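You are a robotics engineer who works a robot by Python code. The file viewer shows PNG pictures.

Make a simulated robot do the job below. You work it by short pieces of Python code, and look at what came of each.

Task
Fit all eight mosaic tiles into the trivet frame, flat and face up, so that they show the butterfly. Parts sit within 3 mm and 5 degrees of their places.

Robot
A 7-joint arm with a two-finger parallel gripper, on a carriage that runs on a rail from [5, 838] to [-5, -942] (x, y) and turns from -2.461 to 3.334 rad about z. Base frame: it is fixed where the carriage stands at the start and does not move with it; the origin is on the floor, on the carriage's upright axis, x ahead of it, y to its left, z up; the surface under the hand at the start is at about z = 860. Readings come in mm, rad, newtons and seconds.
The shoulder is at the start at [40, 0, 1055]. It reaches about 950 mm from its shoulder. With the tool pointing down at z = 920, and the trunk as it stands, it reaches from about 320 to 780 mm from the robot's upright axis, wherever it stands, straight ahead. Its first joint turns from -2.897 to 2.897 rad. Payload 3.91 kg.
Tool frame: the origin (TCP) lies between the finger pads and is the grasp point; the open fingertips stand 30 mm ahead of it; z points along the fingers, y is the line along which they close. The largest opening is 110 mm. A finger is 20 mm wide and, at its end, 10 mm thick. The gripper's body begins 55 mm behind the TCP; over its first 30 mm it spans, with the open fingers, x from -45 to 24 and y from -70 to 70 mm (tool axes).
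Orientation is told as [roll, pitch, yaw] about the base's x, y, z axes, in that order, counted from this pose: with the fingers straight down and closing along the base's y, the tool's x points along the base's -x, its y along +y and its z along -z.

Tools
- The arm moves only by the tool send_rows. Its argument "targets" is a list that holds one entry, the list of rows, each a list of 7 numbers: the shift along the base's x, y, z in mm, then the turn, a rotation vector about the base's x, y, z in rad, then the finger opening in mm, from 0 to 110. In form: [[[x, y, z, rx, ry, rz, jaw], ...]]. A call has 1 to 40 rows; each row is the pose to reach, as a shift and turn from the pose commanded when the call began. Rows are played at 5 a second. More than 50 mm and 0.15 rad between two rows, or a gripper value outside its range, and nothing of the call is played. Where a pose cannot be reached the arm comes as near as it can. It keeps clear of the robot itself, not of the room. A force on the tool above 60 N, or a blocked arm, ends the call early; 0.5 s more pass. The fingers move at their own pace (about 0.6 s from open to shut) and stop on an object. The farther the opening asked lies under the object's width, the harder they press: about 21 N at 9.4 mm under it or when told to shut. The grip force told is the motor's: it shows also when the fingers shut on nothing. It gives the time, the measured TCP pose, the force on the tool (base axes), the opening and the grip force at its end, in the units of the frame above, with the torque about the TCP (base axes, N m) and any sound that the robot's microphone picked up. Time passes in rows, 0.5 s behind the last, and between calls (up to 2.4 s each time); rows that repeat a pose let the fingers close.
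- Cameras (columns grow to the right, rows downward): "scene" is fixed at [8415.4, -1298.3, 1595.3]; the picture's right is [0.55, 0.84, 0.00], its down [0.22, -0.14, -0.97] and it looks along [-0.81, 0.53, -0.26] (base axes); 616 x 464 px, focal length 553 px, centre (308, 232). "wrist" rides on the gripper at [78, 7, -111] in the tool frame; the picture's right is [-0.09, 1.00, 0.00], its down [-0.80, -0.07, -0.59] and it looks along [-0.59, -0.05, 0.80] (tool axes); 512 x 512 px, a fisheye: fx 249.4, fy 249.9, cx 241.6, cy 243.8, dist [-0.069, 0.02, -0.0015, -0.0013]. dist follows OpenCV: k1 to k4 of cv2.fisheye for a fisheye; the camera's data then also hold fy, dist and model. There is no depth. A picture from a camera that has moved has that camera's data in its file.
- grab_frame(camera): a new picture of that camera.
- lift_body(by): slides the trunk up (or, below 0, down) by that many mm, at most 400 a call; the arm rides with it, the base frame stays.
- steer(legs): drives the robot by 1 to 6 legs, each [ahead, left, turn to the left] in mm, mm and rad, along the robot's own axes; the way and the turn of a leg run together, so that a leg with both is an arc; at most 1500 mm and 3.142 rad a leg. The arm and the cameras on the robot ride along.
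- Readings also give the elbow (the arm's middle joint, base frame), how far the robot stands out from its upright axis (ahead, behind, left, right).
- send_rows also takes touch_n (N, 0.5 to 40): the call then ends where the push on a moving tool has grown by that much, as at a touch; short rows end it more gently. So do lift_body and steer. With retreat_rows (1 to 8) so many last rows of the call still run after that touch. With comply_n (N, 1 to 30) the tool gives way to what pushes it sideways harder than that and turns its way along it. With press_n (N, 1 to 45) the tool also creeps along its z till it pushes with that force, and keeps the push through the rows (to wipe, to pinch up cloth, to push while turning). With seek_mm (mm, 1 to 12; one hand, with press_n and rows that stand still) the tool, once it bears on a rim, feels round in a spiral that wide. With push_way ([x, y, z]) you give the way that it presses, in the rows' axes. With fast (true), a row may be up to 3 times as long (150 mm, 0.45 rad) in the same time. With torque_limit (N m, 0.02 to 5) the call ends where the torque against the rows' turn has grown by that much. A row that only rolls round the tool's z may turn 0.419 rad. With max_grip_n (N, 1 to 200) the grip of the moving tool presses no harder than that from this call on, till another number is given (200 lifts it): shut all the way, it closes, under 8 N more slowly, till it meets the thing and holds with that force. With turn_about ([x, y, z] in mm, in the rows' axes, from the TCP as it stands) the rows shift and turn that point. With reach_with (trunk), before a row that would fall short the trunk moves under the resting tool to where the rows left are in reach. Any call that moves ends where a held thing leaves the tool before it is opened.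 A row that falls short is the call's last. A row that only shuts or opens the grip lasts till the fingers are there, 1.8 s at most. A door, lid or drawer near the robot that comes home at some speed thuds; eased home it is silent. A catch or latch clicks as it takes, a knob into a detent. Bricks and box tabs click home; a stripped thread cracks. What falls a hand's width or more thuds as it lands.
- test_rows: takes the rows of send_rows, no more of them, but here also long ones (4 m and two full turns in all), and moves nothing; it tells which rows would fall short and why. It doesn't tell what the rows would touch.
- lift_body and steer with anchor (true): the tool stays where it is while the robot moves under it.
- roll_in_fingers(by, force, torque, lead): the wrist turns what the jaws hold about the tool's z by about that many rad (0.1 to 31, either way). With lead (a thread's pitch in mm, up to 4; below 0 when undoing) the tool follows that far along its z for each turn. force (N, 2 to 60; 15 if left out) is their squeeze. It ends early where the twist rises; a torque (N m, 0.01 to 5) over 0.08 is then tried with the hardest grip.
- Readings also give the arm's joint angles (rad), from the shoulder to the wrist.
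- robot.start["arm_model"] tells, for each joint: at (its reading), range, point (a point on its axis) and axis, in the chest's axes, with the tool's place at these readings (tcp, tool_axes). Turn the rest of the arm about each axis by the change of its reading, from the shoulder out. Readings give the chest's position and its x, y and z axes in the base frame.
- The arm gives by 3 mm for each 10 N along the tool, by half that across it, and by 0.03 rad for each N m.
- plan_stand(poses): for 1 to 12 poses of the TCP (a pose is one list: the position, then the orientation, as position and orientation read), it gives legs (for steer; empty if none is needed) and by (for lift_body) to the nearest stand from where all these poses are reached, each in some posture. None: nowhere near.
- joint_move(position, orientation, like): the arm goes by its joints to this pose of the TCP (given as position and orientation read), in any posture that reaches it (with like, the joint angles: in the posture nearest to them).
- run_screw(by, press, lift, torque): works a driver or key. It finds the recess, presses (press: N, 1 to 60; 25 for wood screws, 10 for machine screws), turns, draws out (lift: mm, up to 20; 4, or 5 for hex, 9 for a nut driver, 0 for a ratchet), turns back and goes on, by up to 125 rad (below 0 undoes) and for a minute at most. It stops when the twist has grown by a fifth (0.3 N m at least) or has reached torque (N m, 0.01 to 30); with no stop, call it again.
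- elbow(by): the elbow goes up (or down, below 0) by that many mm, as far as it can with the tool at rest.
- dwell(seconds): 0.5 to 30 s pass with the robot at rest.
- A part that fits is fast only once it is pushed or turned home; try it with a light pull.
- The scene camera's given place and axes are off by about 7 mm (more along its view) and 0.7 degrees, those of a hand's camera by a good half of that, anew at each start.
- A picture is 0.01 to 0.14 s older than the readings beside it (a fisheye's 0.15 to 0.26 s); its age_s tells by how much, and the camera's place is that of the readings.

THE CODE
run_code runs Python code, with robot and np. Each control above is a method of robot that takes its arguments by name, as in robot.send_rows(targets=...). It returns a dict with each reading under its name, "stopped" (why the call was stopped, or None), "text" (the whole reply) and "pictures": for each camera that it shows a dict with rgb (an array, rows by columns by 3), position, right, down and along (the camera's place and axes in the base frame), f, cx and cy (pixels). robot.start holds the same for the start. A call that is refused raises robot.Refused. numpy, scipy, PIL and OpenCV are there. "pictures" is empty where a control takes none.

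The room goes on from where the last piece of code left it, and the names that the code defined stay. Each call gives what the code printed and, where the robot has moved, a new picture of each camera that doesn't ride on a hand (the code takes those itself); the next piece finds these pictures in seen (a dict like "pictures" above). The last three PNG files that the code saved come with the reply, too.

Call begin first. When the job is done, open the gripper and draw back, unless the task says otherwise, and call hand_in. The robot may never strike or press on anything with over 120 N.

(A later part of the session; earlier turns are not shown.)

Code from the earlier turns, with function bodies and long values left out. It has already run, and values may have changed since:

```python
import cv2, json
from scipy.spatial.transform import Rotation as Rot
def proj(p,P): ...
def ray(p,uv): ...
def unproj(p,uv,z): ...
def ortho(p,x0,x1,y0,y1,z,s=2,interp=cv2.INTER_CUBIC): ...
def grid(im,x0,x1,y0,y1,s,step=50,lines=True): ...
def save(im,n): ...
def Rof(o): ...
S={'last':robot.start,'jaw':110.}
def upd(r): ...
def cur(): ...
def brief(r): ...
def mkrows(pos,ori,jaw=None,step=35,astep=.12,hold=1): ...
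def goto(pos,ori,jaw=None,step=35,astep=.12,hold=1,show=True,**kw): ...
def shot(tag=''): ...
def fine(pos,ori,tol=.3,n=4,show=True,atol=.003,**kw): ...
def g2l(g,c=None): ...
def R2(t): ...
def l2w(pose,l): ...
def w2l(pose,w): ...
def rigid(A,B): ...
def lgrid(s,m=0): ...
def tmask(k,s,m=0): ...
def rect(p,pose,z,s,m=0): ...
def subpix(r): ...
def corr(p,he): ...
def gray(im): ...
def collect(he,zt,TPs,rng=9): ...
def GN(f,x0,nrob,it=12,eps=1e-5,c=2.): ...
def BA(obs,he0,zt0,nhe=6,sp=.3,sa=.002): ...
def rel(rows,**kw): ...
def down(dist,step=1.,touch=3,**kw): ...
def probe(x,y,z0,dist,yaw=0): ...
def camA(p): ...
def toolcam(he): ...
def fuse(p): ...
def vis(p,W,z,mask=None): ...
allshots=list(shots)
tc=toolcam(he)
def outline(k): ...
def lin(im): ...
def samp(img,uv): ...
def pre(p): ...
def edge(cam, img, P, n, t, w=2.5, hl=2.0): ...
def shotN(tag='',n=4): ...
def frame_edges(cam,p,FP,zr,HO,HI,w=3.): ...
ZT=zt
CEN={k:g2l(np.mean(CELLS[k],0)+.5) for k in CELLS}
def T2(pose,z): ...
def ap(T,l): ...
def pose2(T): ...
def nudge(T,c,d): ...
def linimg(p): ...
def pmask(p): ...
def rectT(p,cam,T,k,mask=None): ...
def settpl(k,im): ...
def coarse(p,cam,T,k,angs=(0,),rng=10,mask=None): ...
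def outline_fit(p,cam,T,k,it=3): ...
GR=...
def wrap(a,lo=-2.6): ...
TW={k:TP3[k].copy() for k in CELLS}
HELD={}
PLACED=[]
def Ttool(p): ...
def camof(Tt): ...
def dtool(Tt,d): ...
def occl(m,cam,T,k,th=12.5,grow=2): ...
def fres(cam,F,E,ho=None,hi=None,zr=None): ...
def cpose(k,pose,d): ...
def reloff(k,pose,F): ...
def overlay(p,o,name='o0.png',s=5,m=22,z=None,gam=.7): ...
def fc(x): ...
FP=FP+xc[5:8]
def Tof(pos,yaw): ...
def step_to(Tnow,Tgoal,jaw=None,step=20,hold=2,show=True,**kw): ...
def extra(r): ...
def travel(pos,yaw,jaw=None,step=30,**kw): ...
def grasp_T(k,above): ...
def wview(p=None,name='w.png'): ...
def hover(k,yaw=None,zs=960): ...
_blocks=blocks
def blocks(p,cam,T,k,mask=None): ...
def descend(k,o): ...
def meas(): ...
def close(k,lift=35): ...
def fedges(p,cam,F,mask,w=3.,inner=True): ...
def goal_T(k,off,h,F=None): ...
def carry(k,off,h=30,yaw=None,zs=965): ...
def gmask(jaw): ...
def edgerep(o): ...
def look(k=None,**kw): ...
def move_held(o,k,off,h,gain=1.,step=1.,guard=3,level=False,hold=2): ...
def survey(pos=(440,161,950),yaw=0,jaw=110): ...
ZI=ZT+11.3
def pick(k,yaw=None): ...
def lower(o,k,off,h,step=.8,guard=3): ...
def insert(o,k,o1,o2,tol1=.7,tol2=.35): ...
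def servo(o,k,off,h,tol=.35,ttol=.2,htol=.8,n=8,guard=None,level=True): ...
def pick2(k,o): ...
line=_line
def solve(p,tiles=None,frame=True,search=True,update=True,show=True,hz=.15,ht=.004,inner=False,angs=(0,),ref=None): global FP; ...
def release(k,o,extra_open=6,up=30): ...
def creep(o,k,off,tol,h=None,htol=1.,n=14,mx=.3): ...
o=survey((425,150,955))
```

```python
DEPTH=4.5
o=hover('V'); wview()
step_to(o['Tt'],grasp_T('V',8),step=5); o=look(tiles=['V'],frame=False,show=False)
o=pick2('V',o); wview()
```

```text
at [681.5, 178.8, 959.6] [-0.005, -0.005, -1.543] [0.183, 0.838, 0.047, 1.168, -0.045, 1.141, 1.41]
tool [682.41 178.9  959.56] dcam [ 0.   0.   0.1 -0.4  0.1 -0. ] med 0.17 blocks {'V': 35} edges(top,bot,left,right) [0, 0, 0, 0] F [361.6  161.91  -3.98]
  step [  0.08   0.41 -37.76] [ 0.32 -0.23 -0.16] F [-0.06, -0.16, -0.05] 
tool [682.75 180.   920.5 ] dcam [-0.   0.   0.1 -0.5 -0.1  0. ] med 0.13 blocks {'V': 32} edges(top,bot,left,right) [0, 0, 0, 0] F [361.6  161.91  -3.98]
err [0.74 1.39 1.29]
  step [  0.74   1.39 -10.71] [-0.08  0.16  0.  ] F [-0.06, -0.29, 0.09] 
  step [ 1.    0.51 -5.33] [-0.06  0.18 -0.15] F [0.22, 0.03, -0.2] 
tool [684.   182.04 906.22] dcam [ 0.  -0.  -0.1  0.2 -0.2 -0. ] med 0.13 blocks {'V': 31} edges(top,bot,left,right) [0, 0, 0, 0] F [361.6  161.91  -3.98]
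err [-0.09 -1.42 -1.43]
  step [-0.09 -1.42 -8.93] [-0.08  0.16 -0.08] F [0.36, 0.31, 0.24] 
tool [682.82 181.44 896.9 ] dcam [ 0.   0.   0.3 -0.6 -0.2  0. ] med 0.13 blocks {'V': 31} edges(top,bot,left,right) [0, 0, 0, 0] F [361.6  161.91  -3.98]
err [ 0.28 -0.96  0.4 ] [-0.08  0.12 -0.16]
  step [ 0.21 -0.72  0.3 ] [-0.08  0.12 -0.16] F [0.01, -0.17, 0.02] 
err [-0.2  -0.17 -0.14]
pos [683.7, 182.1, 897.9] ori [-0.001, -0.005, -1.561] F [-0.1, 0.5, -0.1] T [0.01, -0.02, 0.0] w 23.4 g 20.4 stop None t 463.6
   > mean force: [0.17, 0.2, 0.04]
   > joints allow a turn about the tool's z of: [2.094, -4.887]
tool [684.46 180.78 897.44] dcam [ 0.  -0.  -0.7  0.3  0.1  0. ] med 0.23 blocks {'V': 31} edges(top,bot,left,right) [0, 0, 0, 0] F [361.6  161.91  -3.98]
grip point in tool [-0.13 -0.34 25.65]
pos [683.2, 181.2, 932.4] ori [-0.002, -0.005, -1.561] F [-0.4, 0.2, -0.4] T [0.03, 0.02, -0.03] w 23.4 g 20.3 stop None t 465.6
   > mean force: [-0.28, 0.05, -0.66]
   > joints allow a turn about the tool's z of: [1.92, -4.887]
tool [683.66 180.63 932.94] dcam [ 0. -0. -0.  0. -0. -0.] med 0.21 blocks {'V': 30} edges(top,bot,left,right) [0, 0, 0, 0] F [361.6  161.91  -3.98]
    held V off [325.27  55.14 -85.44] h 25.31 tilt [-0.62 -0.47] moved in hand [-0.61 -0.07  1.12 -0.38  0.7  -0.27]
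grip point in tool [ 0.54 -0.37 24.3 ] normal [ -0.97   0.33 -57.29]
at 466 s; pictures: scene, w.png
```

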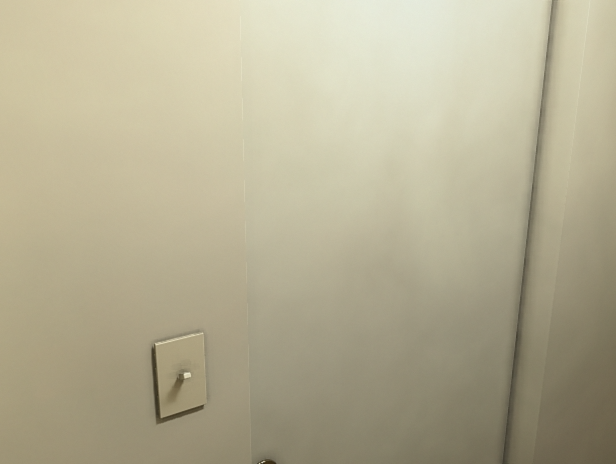

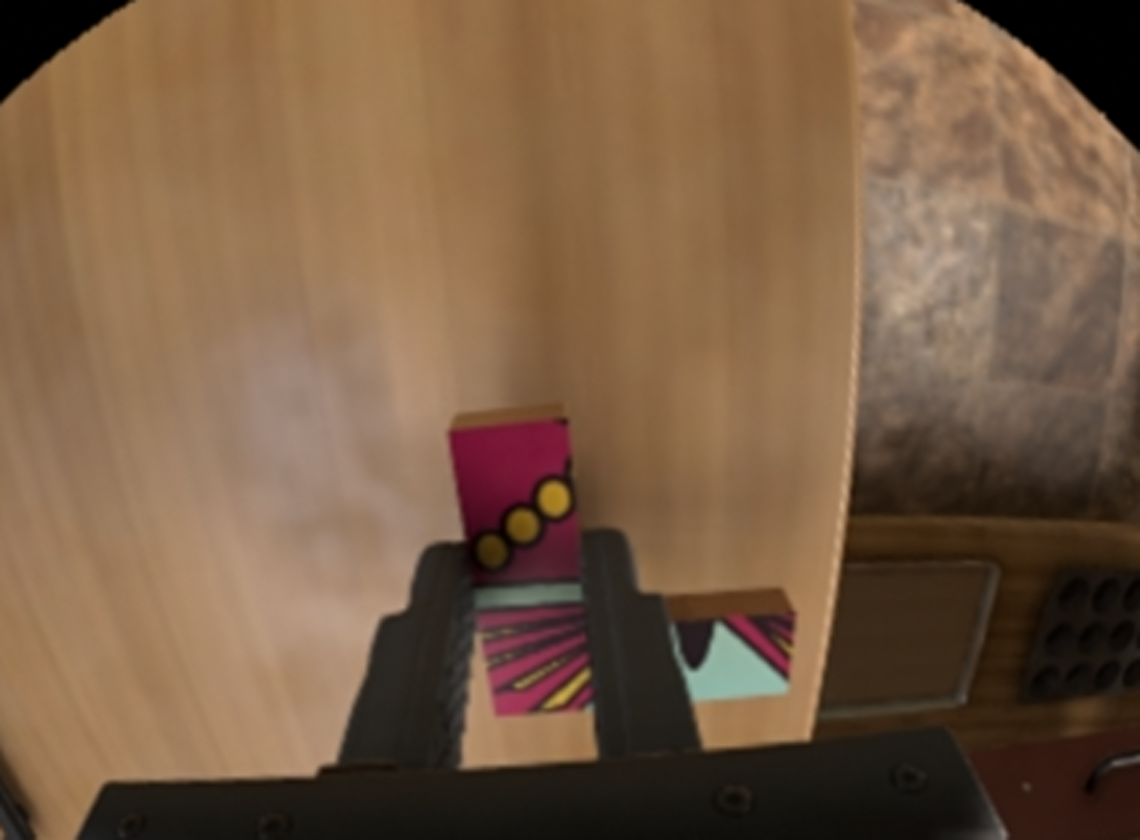

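```python
pc,pl,po=allshots[-2],allshots[-1],allshots[-3]
print([ (q['jaw'],np.round(q['tcp'],1)) for q in allshots[-6:]])
Hs=HELD['V'].copy(); HELD.clear()
def free_fit(p,T0,k,tilt=.0015):
    cam=tc; T=T0.copy()
    for it in range(4):
        X,uv,L=blocks(p,cam,T,k)
        f=lambda x: np.r_[np.einsum('nij,nj->ni',L,proj(cam,ap(nudge(T,CEN[k],x),X))-uv).ravel()/1.5,(x[3:5]+Rot.from_matrix(T0[:3,:3].T@T[:3,:3]).as_rotvec()[:2])/tilt]
        x,r,cov=GN(f,np.zeros(6),2*len(X),it=4,c=1.2); T=nudge(T,CEN[k],x)
    return T,len(X),np.sqrt(np.diag(cov))
for q in allshots[-8:-1]:
    T0=np.linalg.inv(Ttool(q))@T2(q['sol']['PW']['V'],ZT)
    T,n,sd=free_fit(q,T0,'V'); g=ap(T,g2l(GR['V'][0])); T_,n2,r2=outline_fit(q,tc,T,'V')
    print(q['jaw'],'by readings z',round(ap(T0,g2l(GR['V'][0]))[2],2),'vision',np.round(g,2),n,'sd z',round(sd[2],2),'outline',np.round(ap(T_,g2l(GR['V'][0])),2),n2)
T1,n,sd=free_fit(pl,T,'V'); print('lifted',np.round(ap(T1,g2l(GR['V'][0])),2),n,np.round(ap(outline_fit(pl,tc,T1,'V')[0],g2l(GR['V'][0])),2))
Tclosed=T
HELD['V']=Hs
b1=_blocks(pc,tc,T,'V'); b2=_blocks(pl,tc,T,'V')
d=[np.r_[np.round(x,0),np.round(u2-u1,2)] for x,u1 in zip(*b1[:2]) for y,u2 in zip(*b2[:2]) if np.allclose(x,y)]; print(np.array(d))
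save(np.hstack([cv2.resize(q['rgb'][140:280,180:340],None,fx=4,fy=4,interpolation=cv2.INTER_CUBIC) for q in (pc,pl)]),'w.png')
```

```text
[(49.0, array([683.5, 180.4, 910. ])), (49.0, array([684. , 182. , 906.4])), (49.0, array([682.8, 181.5, 896.5])), (49.0, array([684. , 181.3, 897.5])), (23.4, array([684.5, 180.7, 898.2])), (23.4, array([683.7, 180.6, 932.9]))]
49.0 by readings z 87.67 vision [ 0.87  0.21 87.78] 35 sd z 0.24 outline [ 1.02  0.15 86.98] 40
49.0 by readings z 48.54 vision [ 1.28  0.39 48.77] 32 sd z 0.22 outline [ 1.2   0.41 48.74] 32
49.0 by readings z 38.18 vision [ 0.43  0.64 38.37] 31 sd z 0.2 outline [ 0.24  0.64 38.48] 26
49.0 by readings z 34.58 vision [-1.43 -0.46 34.36] 31 sd z 0.22 outline [-1.53 -0.36 34.43] 24
49.0 by readings z 24.73 vision [-1.06 -0.03 25.21] 31 sd z 0.2 outline [-1.23 -0.04 25.3 ] 27
49.0 by readings z 25.75 vision [ 0.01 -0.37 25.6 ] 30 sd z 0.22 outline [-0.13 -0.38 25.62] 23
23.4 by readings z 26.36 vision [ 0.06 -0.36 25.31] 31 sd z 0.22 outline [-0.19 -0.32 25.42] 27
lifted [ 0.09 -0.37 25.25] 30 [-0.24 -0.29 25.49]
[[ 30.    21.    -0.04  -0.02]
 [ 30.    17.    -0.04  -0.04]
 [ 32.   -35.    -0.02   0.  ]
 [ 30.   -43.    -0.01   0.  ]
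 [ 27.    18.    -0.02   0.  ]
 [ 23.    14.    -0.02  -0.  ]
 [ 26.   -37.    -0.03   0.01]
 [ 26.   -43.    -0.01  -0.  ]
 [ 20.    18.    -0.02   0.01]
 [ 19.    11.    -0.     0.01]
 [ 18.     6.    -0.     0.02]
 [ 18.   -38.    -0.01  -0.  ]
 [ 17.   -44.    -0.03   0.01]
 [  6.   -31.    -0.1    0.02]
 [  6.   -38.    -0.07   0.02]
 [  6.   -44.     0.08  -0.01]
 [  3.   -31.    -0.07   0.01]
 [  2.   -38.    -0.01   0.01]
 [  1.   -44.     0.01   0.  ]
 [-12.   -33.     0.01  -0.04]
 [-10.   -39.     0.02   0.01]
 [ -9.   -44.     0.07  -0.01]
 [-18.   -31.     0.     0.01]
 [-15.   -36.     0.     0.  ]
 [-13.   -43.     0.     0.02]
 [-22.   -30.     0.02   0.  ]
 [-21.   -33.     0.     0.  ]
 [-31.   -28.     0.04   0.13]]
at 466 s; pictures: w.png
```

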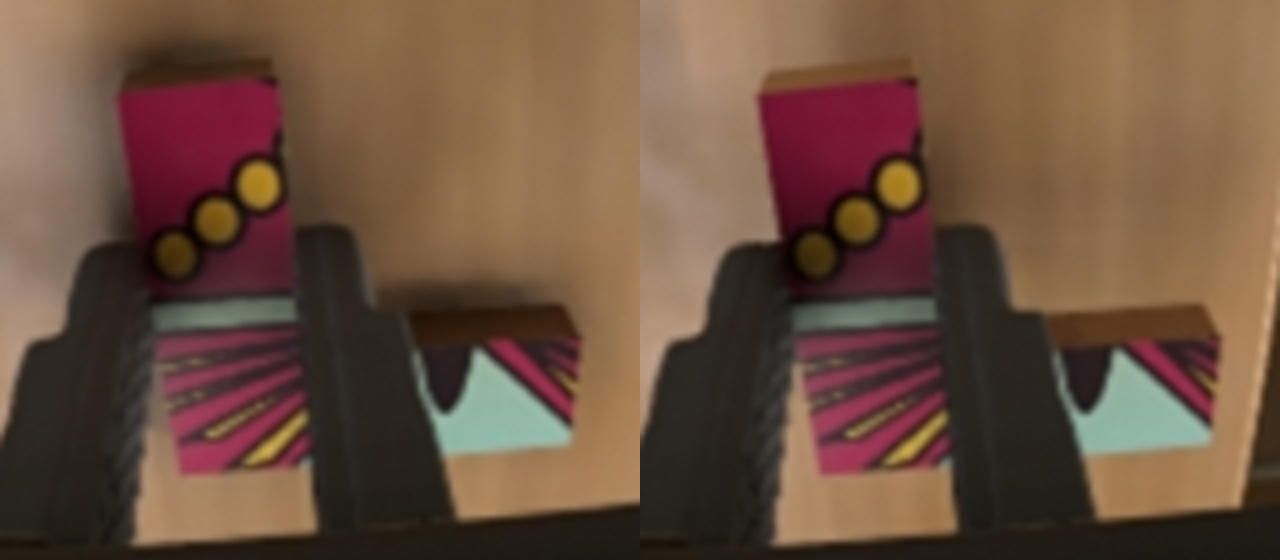

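```python
T=Tclosed.copy(); g=ap(T,g2l(GR['V'][0])); v=g-tc['position']; T[:3,3]+=v*(25.5-g[2])/v[2]; HELD['V']=T; HV=T.copy()
print(ap(T,g2l(GR['V'][0])),T[:3,2]*57.3)
_look=look
def look(k=None,**kw):
    if HELD: kw['hz']=.02; kw['ht']=.0004
    return _look(**kw)
o=carry('V',(.3,-.25),22); overlay(S['p'],o)
o=servo(o,'V',(.3,-.25),16,tol=.8,htol=1.8,ttol=.3)
wview()
```

```text
[-0.05068522 -0.37783879 25.5       ] [ -0.33201146  -0.0359464  -57.29902684]
  at [358.6, 120.4, 961.5] [-0.002, -0.001, -0.07] [0.792, 0.178, 0.347, 2.292, -0.099, 0.682, -0.305]
tool [359.49 120.85 961.84] dcam [-0.1  0.  -0.1 -0.6 -2.2  0. ] med 0.36 blocks {'Y': 39, 'P': 23, 'W': 41, 'N': 21, 'U': 36, 'Z': 40, 'V': 29} edges(top,bot,left,right) [0, 0, 0, 0] F [361.08 160.48  -3.94]
    Y in frame (up,left,deg) [0.14 0.2  0.05]
    P in frame (up,left,deg) [ 0.56  0.02 -0.02]
    W in frame (up,left,deg) [-0.28 -0.6   0.37]
    N in frame (up,left,deg) [ 0.76 -0.76  0.06]
    U in frame (up,left,deg) [-0.08 -0.49  0.64]
    Z in frame (up,left,deg) [0.02 0.02 0.23]
    held V off [ 1.23 -2.52  0.19] h 53.2 tilt [-0.18 -0.05] moved in hand [ 0.02  0.01 -0.   -0.    0.   -0.  ]
  step [ -0.89   2.35 -31.25] [ 0.04 -0.18 -0.19] F [0.5, 0.19, -0.81] 
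tool [358.93 125.36 932.51] dcam [-0.  -0.  -0.4  0.5 -1.5 -0. ] med 0.33 blocks {'L': 3, 'Y': 38, 'P': 23, 'W': 41, 'N': 20, 'U': 37, 'Z': 35, 'V': 32} edges(top,bot,left,right) [0, 0, 0, 0] F [360.68 161.64  -3.95]
    Y in frame (up,left,deg) [0.14 0.17 0.11]
    P in frame (up,left,deg) [0.55 0.01 0.02]
    W in frame (up,left,deg) [-0.27 -0.63  0.44]
    N in frame (up,left,deg) [ 0.77 -0.71  0.06]
    U in frame (up,left,deg) [-0.08 -0.4   0.63]
    Z in frame (up,left,deg) [0.   0.02 0.18]
    held V off [0.9  0.78 0.04] h 23.87 tilt [-0.16 -0.06] moved in hand [ 0.01  0.    0.    0.    0.   -0.02]
    V off [-0.31  0.28  0.08] h 16.04 tilt [-0.14 -0.06] F [361.2 161.7  -3.9] force [0.16, 0.18, -0.61] inhand [-0.07 -0.36 25.5 ]
at 472 s; pictures: scene, o0.png, w.png
```

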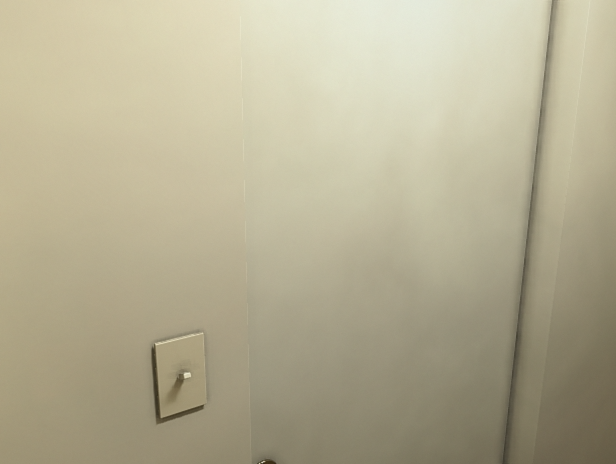

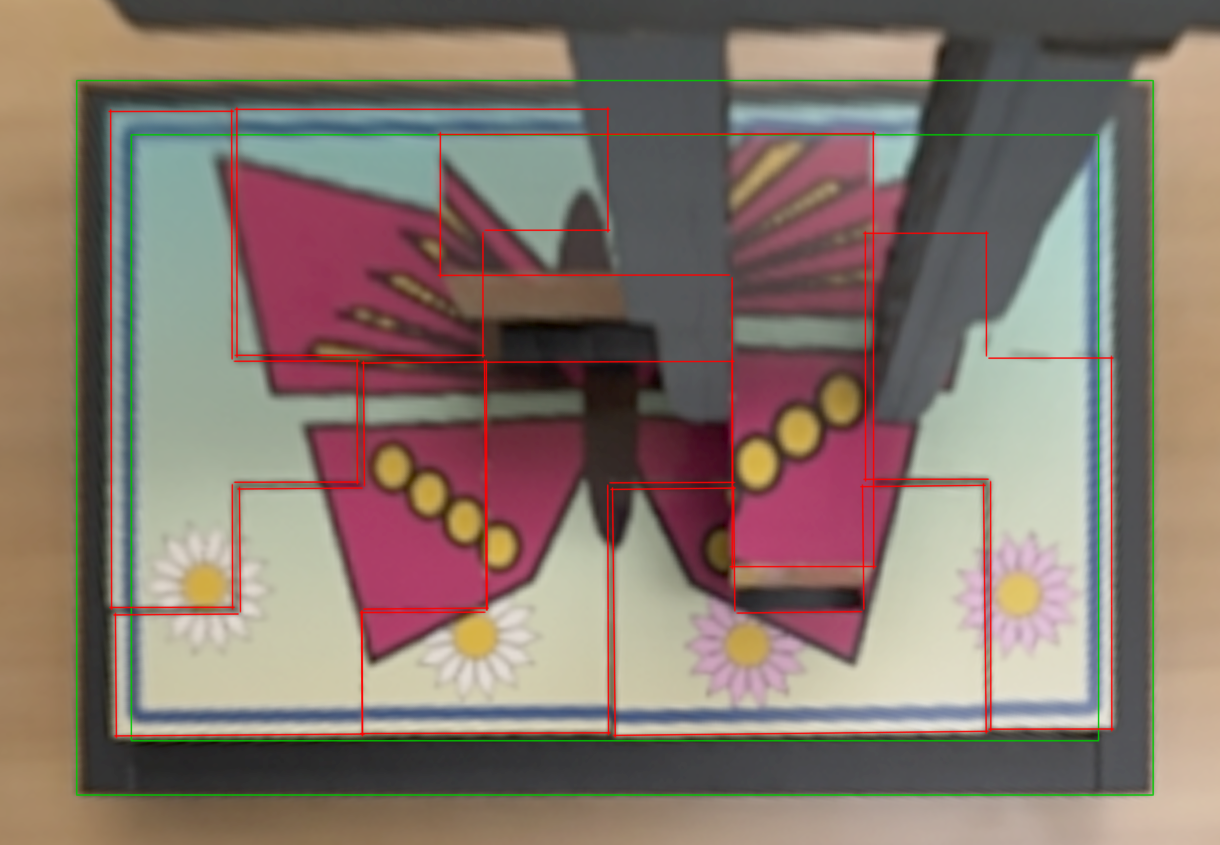

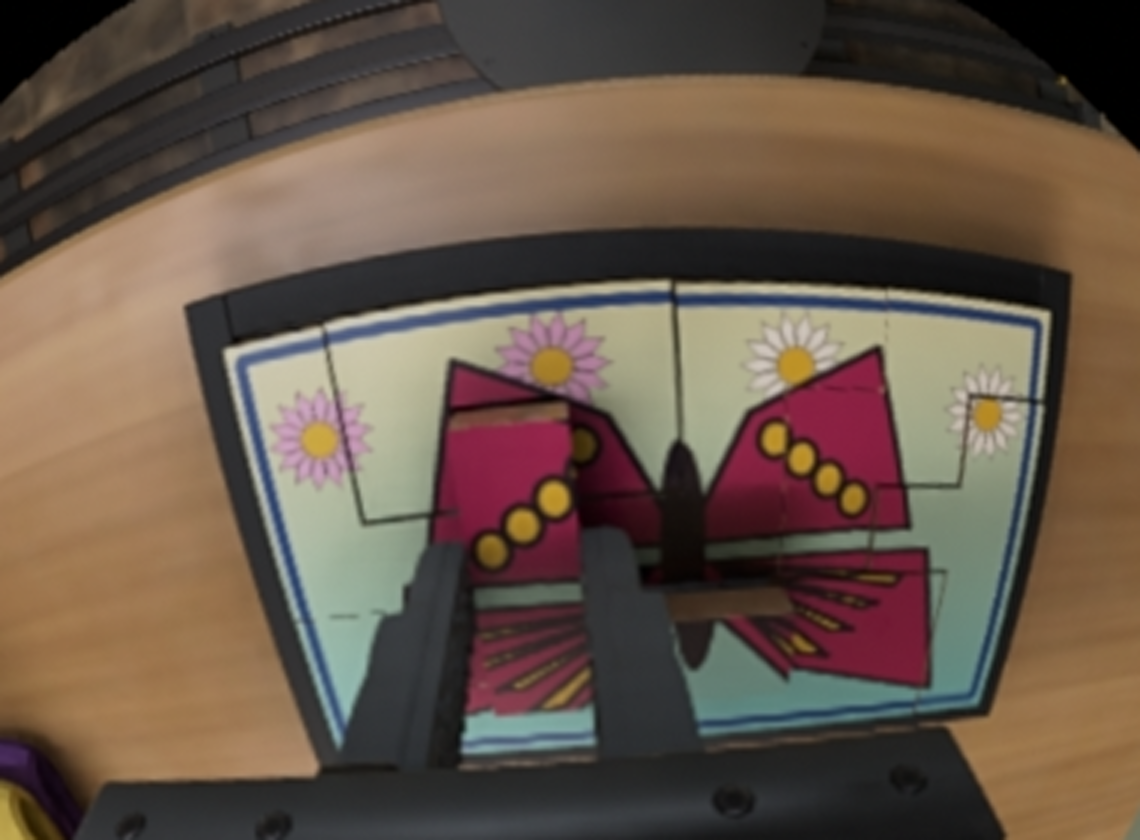

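```python
o=lower(o,'V',(.3,-.28),13.6)
o=creep(o,'V',(.3,-.28),(.45,.3),h=13.2,htol=.9)
if not o.get('stopped'):
    r=down(4,.5,2.5); extra(r); rel([[0,0,0,0,0,0,S['jaw']]]*3); o=look(show=False); line(o)
wview()
```

```text
V off [ 0.96 -0.32  0.07] h 13.43 tilt [-0.16 -0.05] F [361.5 161.   -3.9] force [0.02, -0.16, -0.16] inhand [-0.06 -0.37 25.5 ] 
    V off [ 0.97 -0.31  0.07] h 13.44 tilt [-0.16 -0.05] F [361.5 161.   -3.9] force [0.01, -0.29, -0.77] inhand [-0.07 -0.37 25.5 ] 
    V off [0.06 0.18 0.06] h 13.26 tilt [-0.13 -0.07] F [361.9 162.   -4. ] force [0.04, 0.19, -1.14] inhand [-0.07 -0.37 25.49] 
    V off [0.11 0.14 0.06] h 13.26 tilt [-0.13 -0.06] F [361.9 162.   -4. ] force [0.39, -0.42, -0.73] inhand [-0.06 -0.37 25.49] 
    V off [0.11 0.15 0.05] h 13.27 tilt [-0.14 -0.06] F [361.9 162.   -4. ] force [0.03, -0.17, -1.03] inhand [-0.07 -0.37 25.49] 
    V off [ 1.06 -0.38  0.06] h 12.98 tilt [-0.2  -0.07] F [361.3 162.2  -3.9] force [0.81, 0.22, -0.88] inhand [-0.06 -0.37 25.49] 
    V off [ 0.99 -0.36  0.05] h 13.06 tilt [-0.2  -0.08] F [361.4 162.2  -3.9] force [-0.37, 0.03, -0.93] inhand [-0.06 -0.37 25.49] 
    V off [0.02 0.11 0.04] h 13.95 tilt [-0.14 -0.07] F [361.4 161.8  -3.9] force [0.22, 0.28, -0.51] inhand [-0.06 -0.37 25.49] 
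    V off [0.13 0.1  0.03] h 13.82 tilt [-0.16 -0.06] F [361.3 161.9  -3.9] force [0.09, -0.27, -0.9] inhand [-0.06 -0.37 25.49] 
    V off [ 0.98 -0.34  0.05] h 12.57 tilt [-0.18 -0.08] F [360.9 161.9  -3.9] force [-0.08, 0.03, -1.1] inhand [-0.06 -0.37 25.49] 
    V off [0.07 0.06 0.03] h 13.53 tilt [-0.14 -0.08] F [361.  162.1  -4. ] force [-0.03, -0.31, -0.79] inhand [-0.06 -0.37 25.49] 
    V off [-0.3  -0.99  0.01] h 13.21 tilt [-0.19 -0.05] F [361.7 161.1  -3.9] force [0.3, 0.05, -1.03] inhand [-0.06 -0.36 25.49] 
    V off [-0.39 -0.92  0.03] h 13.87 tilt [-0.2  -0.06] F [361.  161.5  -3.9] force [0.21, -0.17, -0.79] inhand [-0.06 -0.36 25.48] 
    V off [ 0.2  -0.05  0.04] h 13.77 tilt [-0.17 -0.06] F [361.1 161.6  -3.9] force [0.47, -0.04, -0.77] inhand [-0.06 -0.37 25.48] 
    V off [-0.17 -0.81  0.03] h 9.54 tilt [-0.22 -0.05] F [360.6 160.8  -3.9] force [-0.18, 0.27, -0.4] inhand [-0.06 -0.37 25.48]
at 486 s; pictures: scene, w.png
```

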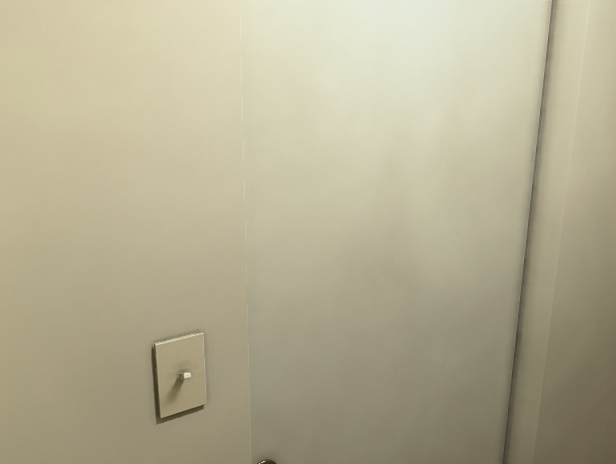

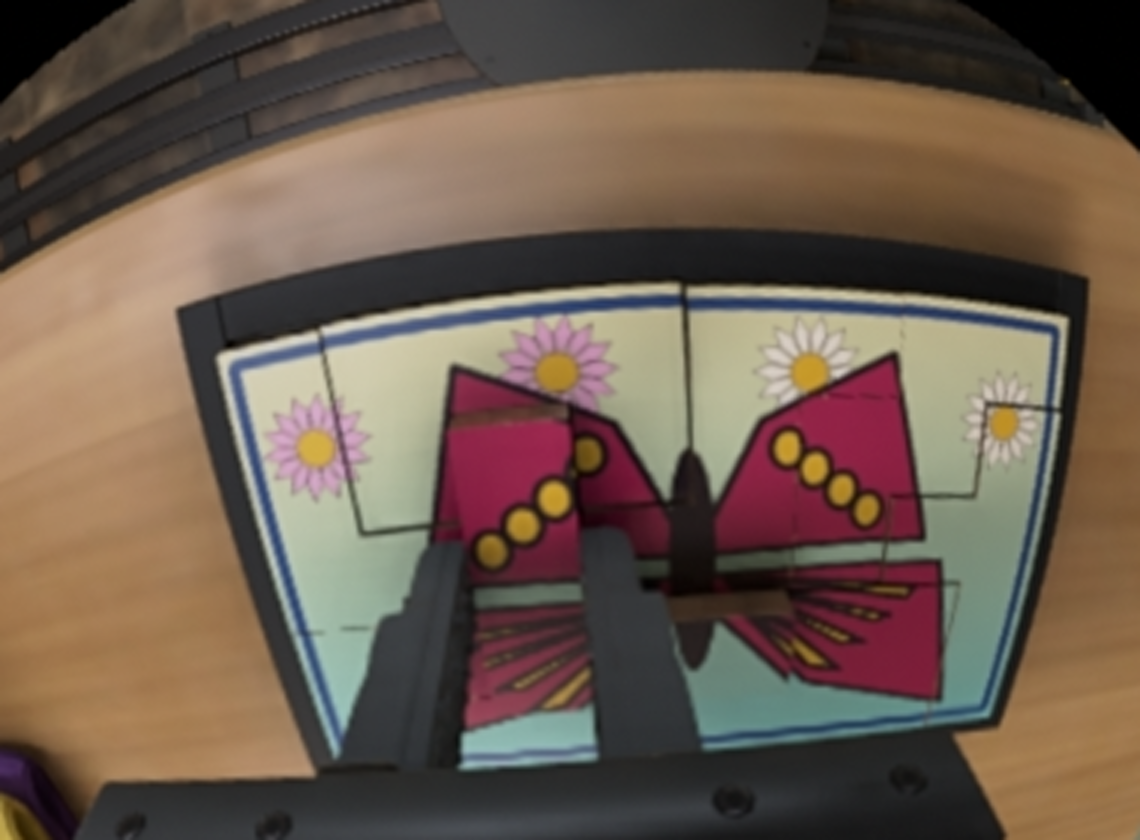

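```python
r=move_held(o,'V',(.1,-.5),5.4,gain=.7,step=.5,guard=2.5); o=look(); print(S['last']['mean force'])
```

```text
tool [359.56 123.24 913.53] dcam [-0.1 -0.1  0.1  0.7 -2.3 -0. ] med 0.31 blocks {'L': 3, 'Y': 34, 'P': 23, 'W': 41, 'N': 19, 'U': 40, 'Z': 30, 'V': 33} edges(top,bot,left,right) [0, 0, 0, 0] F [361.13 160.81  -3.9 ]
    Y in frame (up,left,deg) [0.14 0.16 0.1 ]
    P in frame (up,left,deg) [0.56 0.01 0.06]
    W in frame (up,left,deg) [-0.31 -0.65  0.44]
    N in frame (up,left,deg) [ 0.76 -0.71  0.05]
    U in frame (up,left,deg) [-0.07 -0.16  0.53]
    Z in frame (up,left,deg) [-0.36 -0.01  0.01]
    held V off [ 1.14 -0.51  0.03] h 4.9 tilt [-0.19 -0.05] moved in hand [ 0.01 -0.    0.    0.    0.   -0.  ]
[0.22, 0.03, -0.65]
at 489 s; pictures: scene
```

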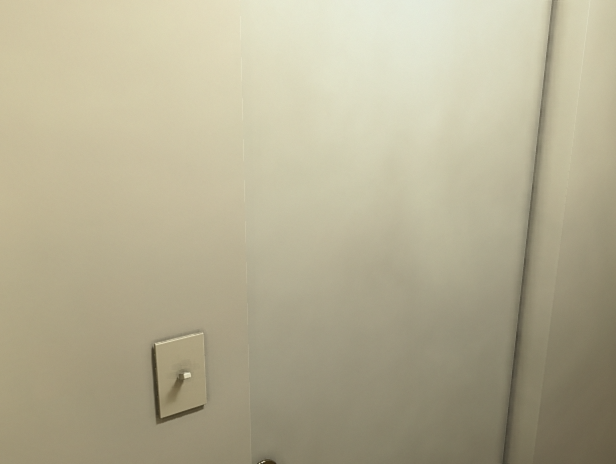

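```python
o=release('V',o); wview()
o=survey((425,160,955))
```

```text
before [ 1.14 -0.51  0.03]
w 30.6 F [-0.3, 0.6, -0.4]
after opening [ 0.71 -0.49  0.1 ]
tool [359.58 121.89 942.36] dcam [-0.1  0.  -0.1 -0.5 -2.6  0.1] med 0.31 blocks {'L': 11, 'Y': 38, 'P': 35, 'W': 41, 'N': 22, 'U': 38, 'V': 30, 'Z': 36} edges(top,bot,left,right) [0, 0, 0, 0] F [362.46 161.31  -3.99]
    L in frame (up,left,deg) [ 0.73 -0.61 -0.1 ]
    Y in frame (up,left,deg) [0.14 0.16 0.1 ]
    P in frame (up,left,deg) [ 0.62  0.06 -0.04]
    W in frame (up,left,deg) [-0.32 -0.68  0.44]
    N in frame (up,left,deg) [ 0.78 -0.88  0.03]
    U in frame (up,left,deg) [-0.08 -0.24  0.55]
    V in frame (up,left,deg) [ 0.75 -0.59  0.1 ]
    Z in frame (up,left,deg) [-0.34 -0.06  0.12]
  at [423.6, 160.7, 953.5] [-0.005, 0.001, -0.002] [0.667, 0.298, 0.408, 2.159, -0.187, 0.716, -0.136]
tool [423.87 160.46 954.7 ] dcam [ 0.  -0.   0.6  0.3 -1.6  0. ] med 0.28 blocks {'L': 38, 'Y': 36, 'P': 42, 'W': 41, 'N': 23, 'U': 21, 'V': 39, 'Z': 41} edges(top,bot,left,right) [28, 31, 20, 20] F [360.45 161.33  -3.97]
    L in frame (up,left,deg) [ 0.58 -0.71  0.02]
    Y in frame (up,left,deg) [0.13 0.13 0.02]
    P in frame (up,left,deg) [ 0.45 -0.03 -0.08]
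    W in frame (up,left,deg) [-0.3  -0.61  0.4 ]
    N in frame (up,left,deg) [ 0.78 -0.62 -0.11]
    U in frame (up,left,deg) [-0.14 -0.17  0.55]
    V in frame (up,left,deg) [ 0.6  -0.55  0.08]
    Z in frame (up,left,deg) [-0.39  0.02 -0.07]
{(0, 0, 1): (28, 0.05), (0, 0, -1): (31, 0.0), (0, 1, 1): (20, 0.03), (0, 1, -1): (20, 0.03)}
at 494 s; pictures: scene, w.png, o0.png
```

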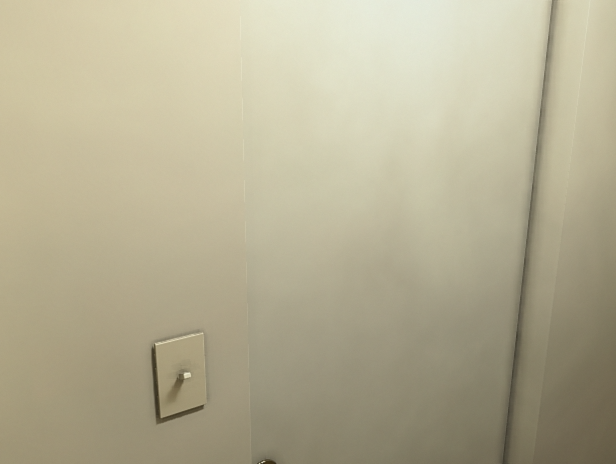

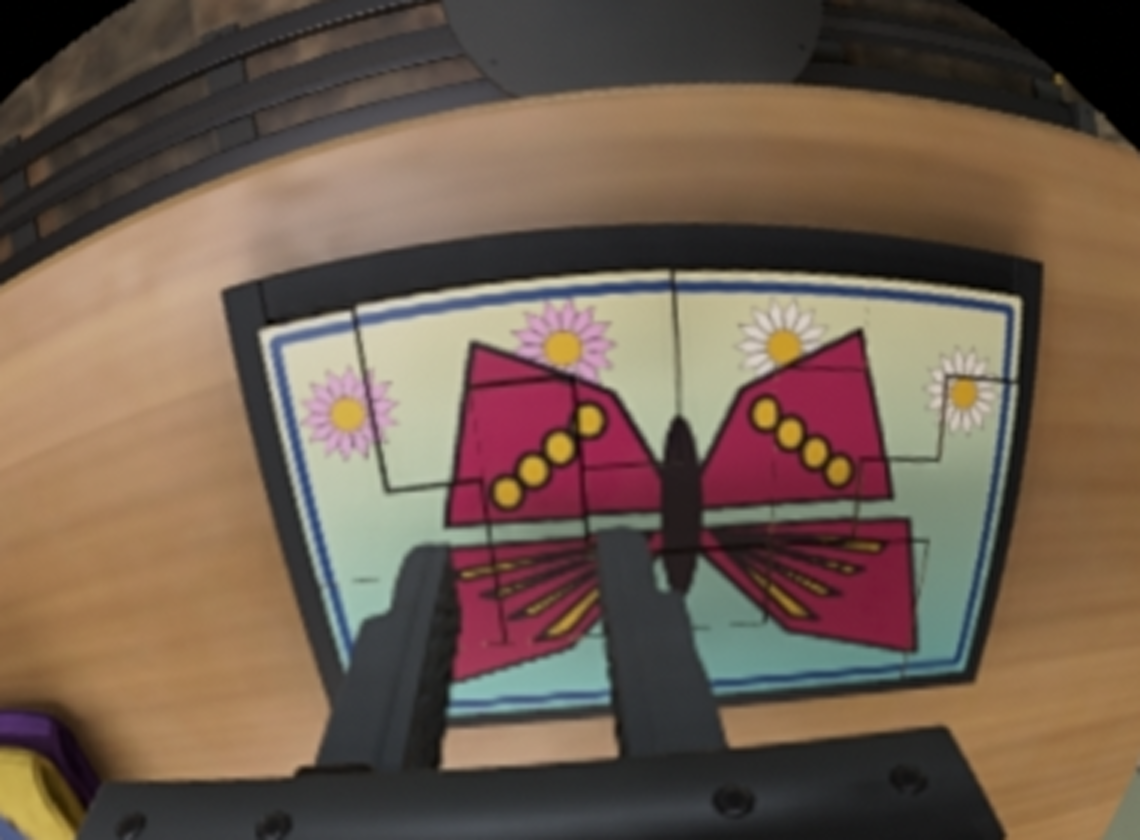

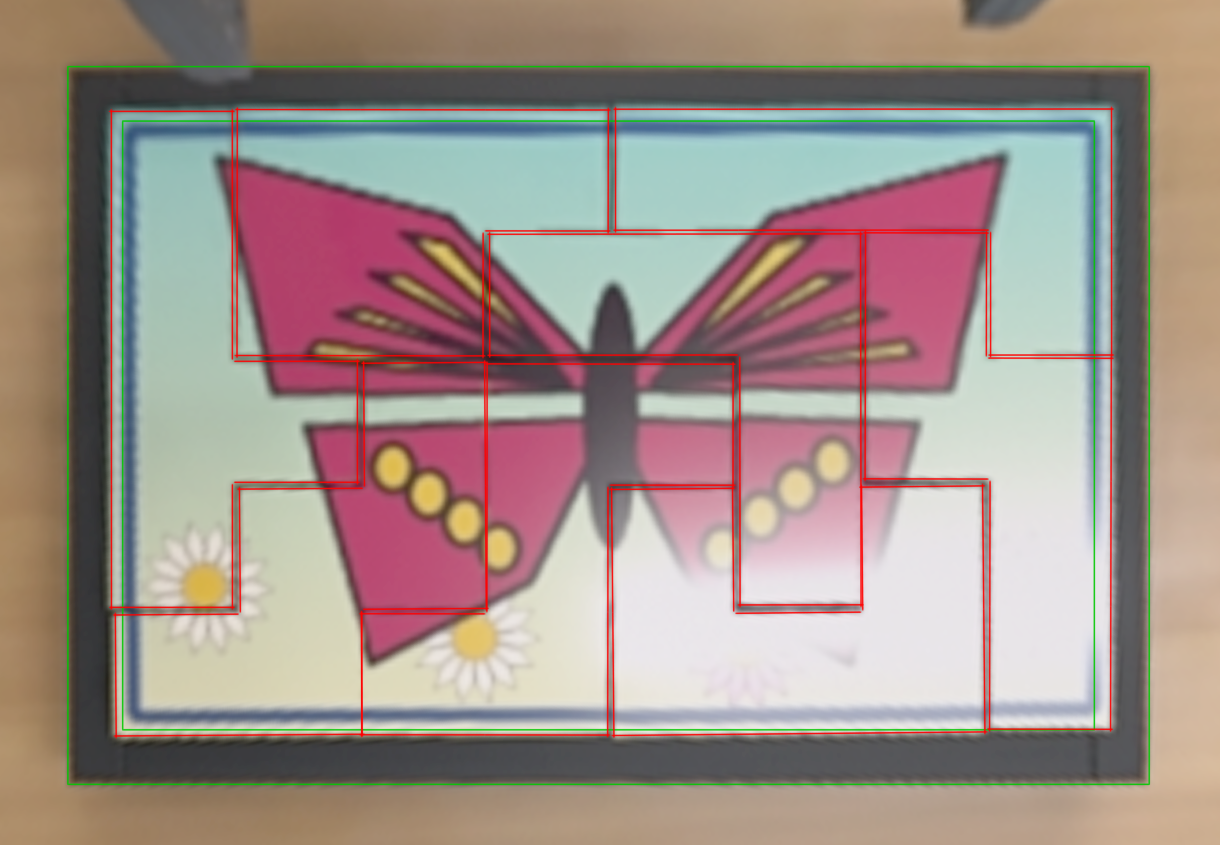

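```python
REF={k:reloff(k,TW[k],FP) for k in PLACED}
res=[]
for pos,yaw in (((345,161,965),0),((530,161,965),0)):
    travel(pos,yaw); o=_look(ref=True,show=False); res.append((o,w2l(o['F'],o['cam']['position'][:2]),o['cam']['position'][2]-ZI))
(a,ca,ha),(b,cb,hb)=res
for k in PLACED:
    if k in a['PW'] and k in b['PW']:
        da,db=reloff(k,a['PW'][k],a['F']),reloff(k,b['PW'][k],b['F'])
        print(k,np.round(da*[1,1,57.3],2),np.round(db*[1,1,57.3],2),'height vs others',round((da[0]-db[0])/((cb[0]-ca[0])/ha),2))
q=dict(b['cam']); q['rgb']=S['p']['rgb']; save(rect(q,b['F'],ZI,5,22),'o0.png')
travel((488,150,1115),0,jaw=110); upd(robot.dwell(seconds=3)); p=shotN()
save(cv2.resize(p['rgb'],None,fx=2,fy=2,interpolation=cv2.INTER_CUBIC),'w.png'); brief(S['last'])
```

```text
at [344.6, 161.3, 966.4] [0.008, 0.0, 0.007] [0.78, 0.103, 0.41, 2.372, -0.052, 0.677, -0.339]
  at [530.8, 159.9, 962.1] [-0.004, 0.002, -0.002] [0.552, 0.504, 0.394, 1.808, -0.25, 0.878, -0.042]
Y [ 0.13  0.16 -0.  ] [ 0.14  0.2  -0.02] height vs others -0.01
P [ 0.47 -0.09 -0.16] [ 0.45  0.03 -0.08] height vs others 0.01
V [ 0.63 -0.54 -0.04] [ 0.54 -0.61  0.18] height vs others 0.1
  at [486.7, 149.9, 1120.5] [-0.004, 0.0, -0.002] [0.646, 0.227, 0.419, 1.728, -0.101, 1.206, -0.202]
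pos [486.6, 149.9, 1120.4] ori [-0.004, 0.0, -0.002] F [0.3, 0.1, 0.0] T [0.01, -0.01, -0.02] w 109.5 g 0.0 stop None t 501.8
   > mean force: [-0.02, 0.13, 0.08]
at 502 s; pictures: scene, o0.png, w.png
```

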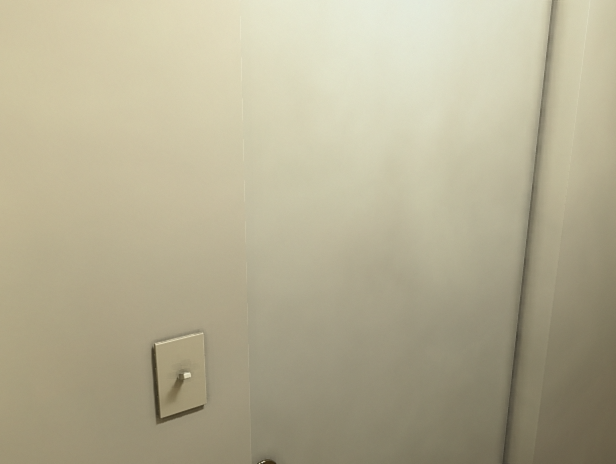

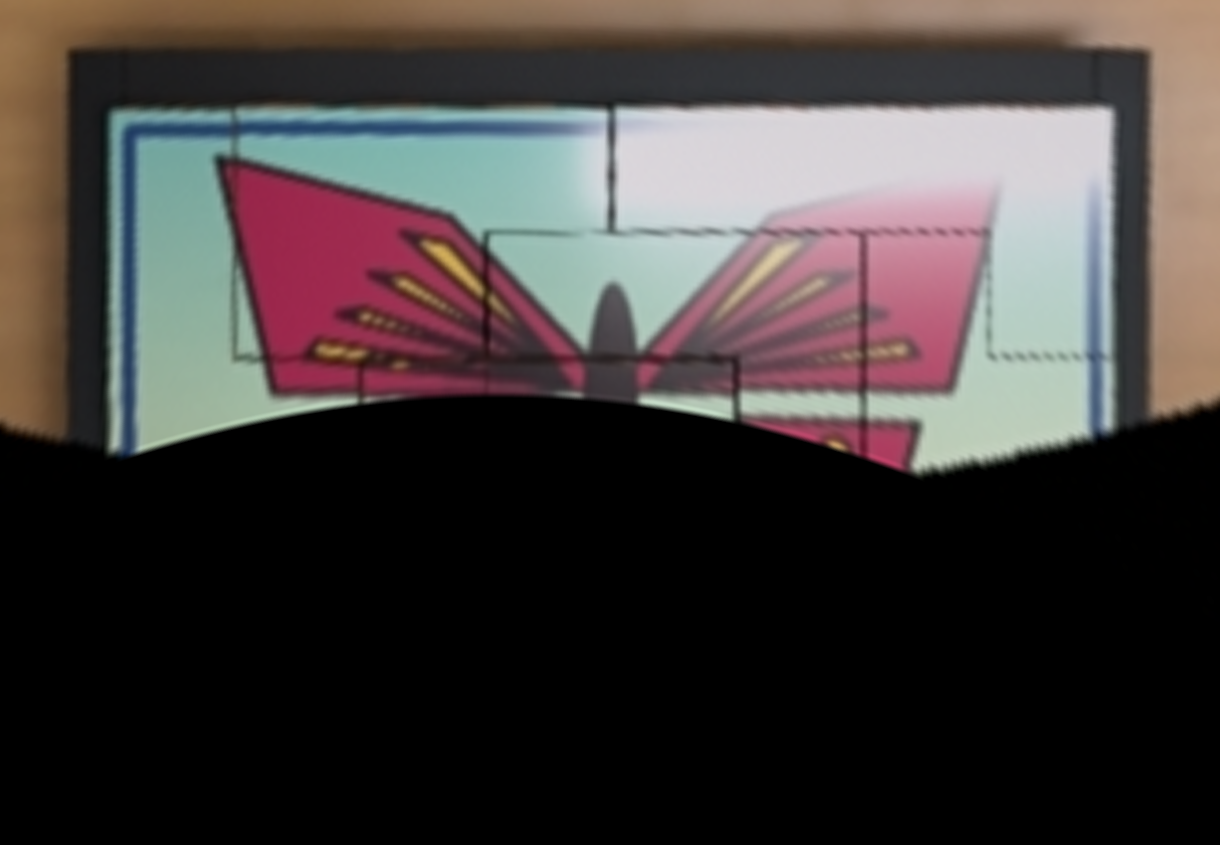

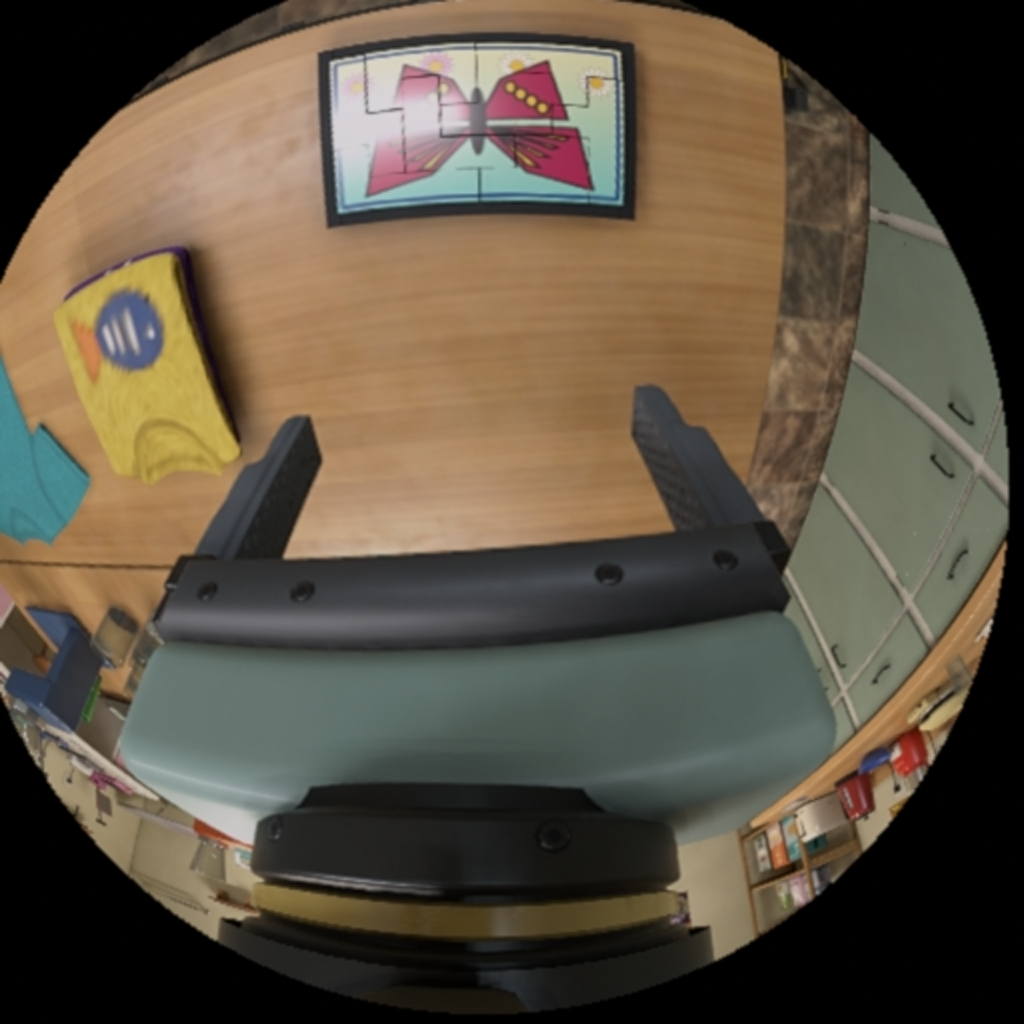

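Request:
hand_in()

```text
Handed in.
```

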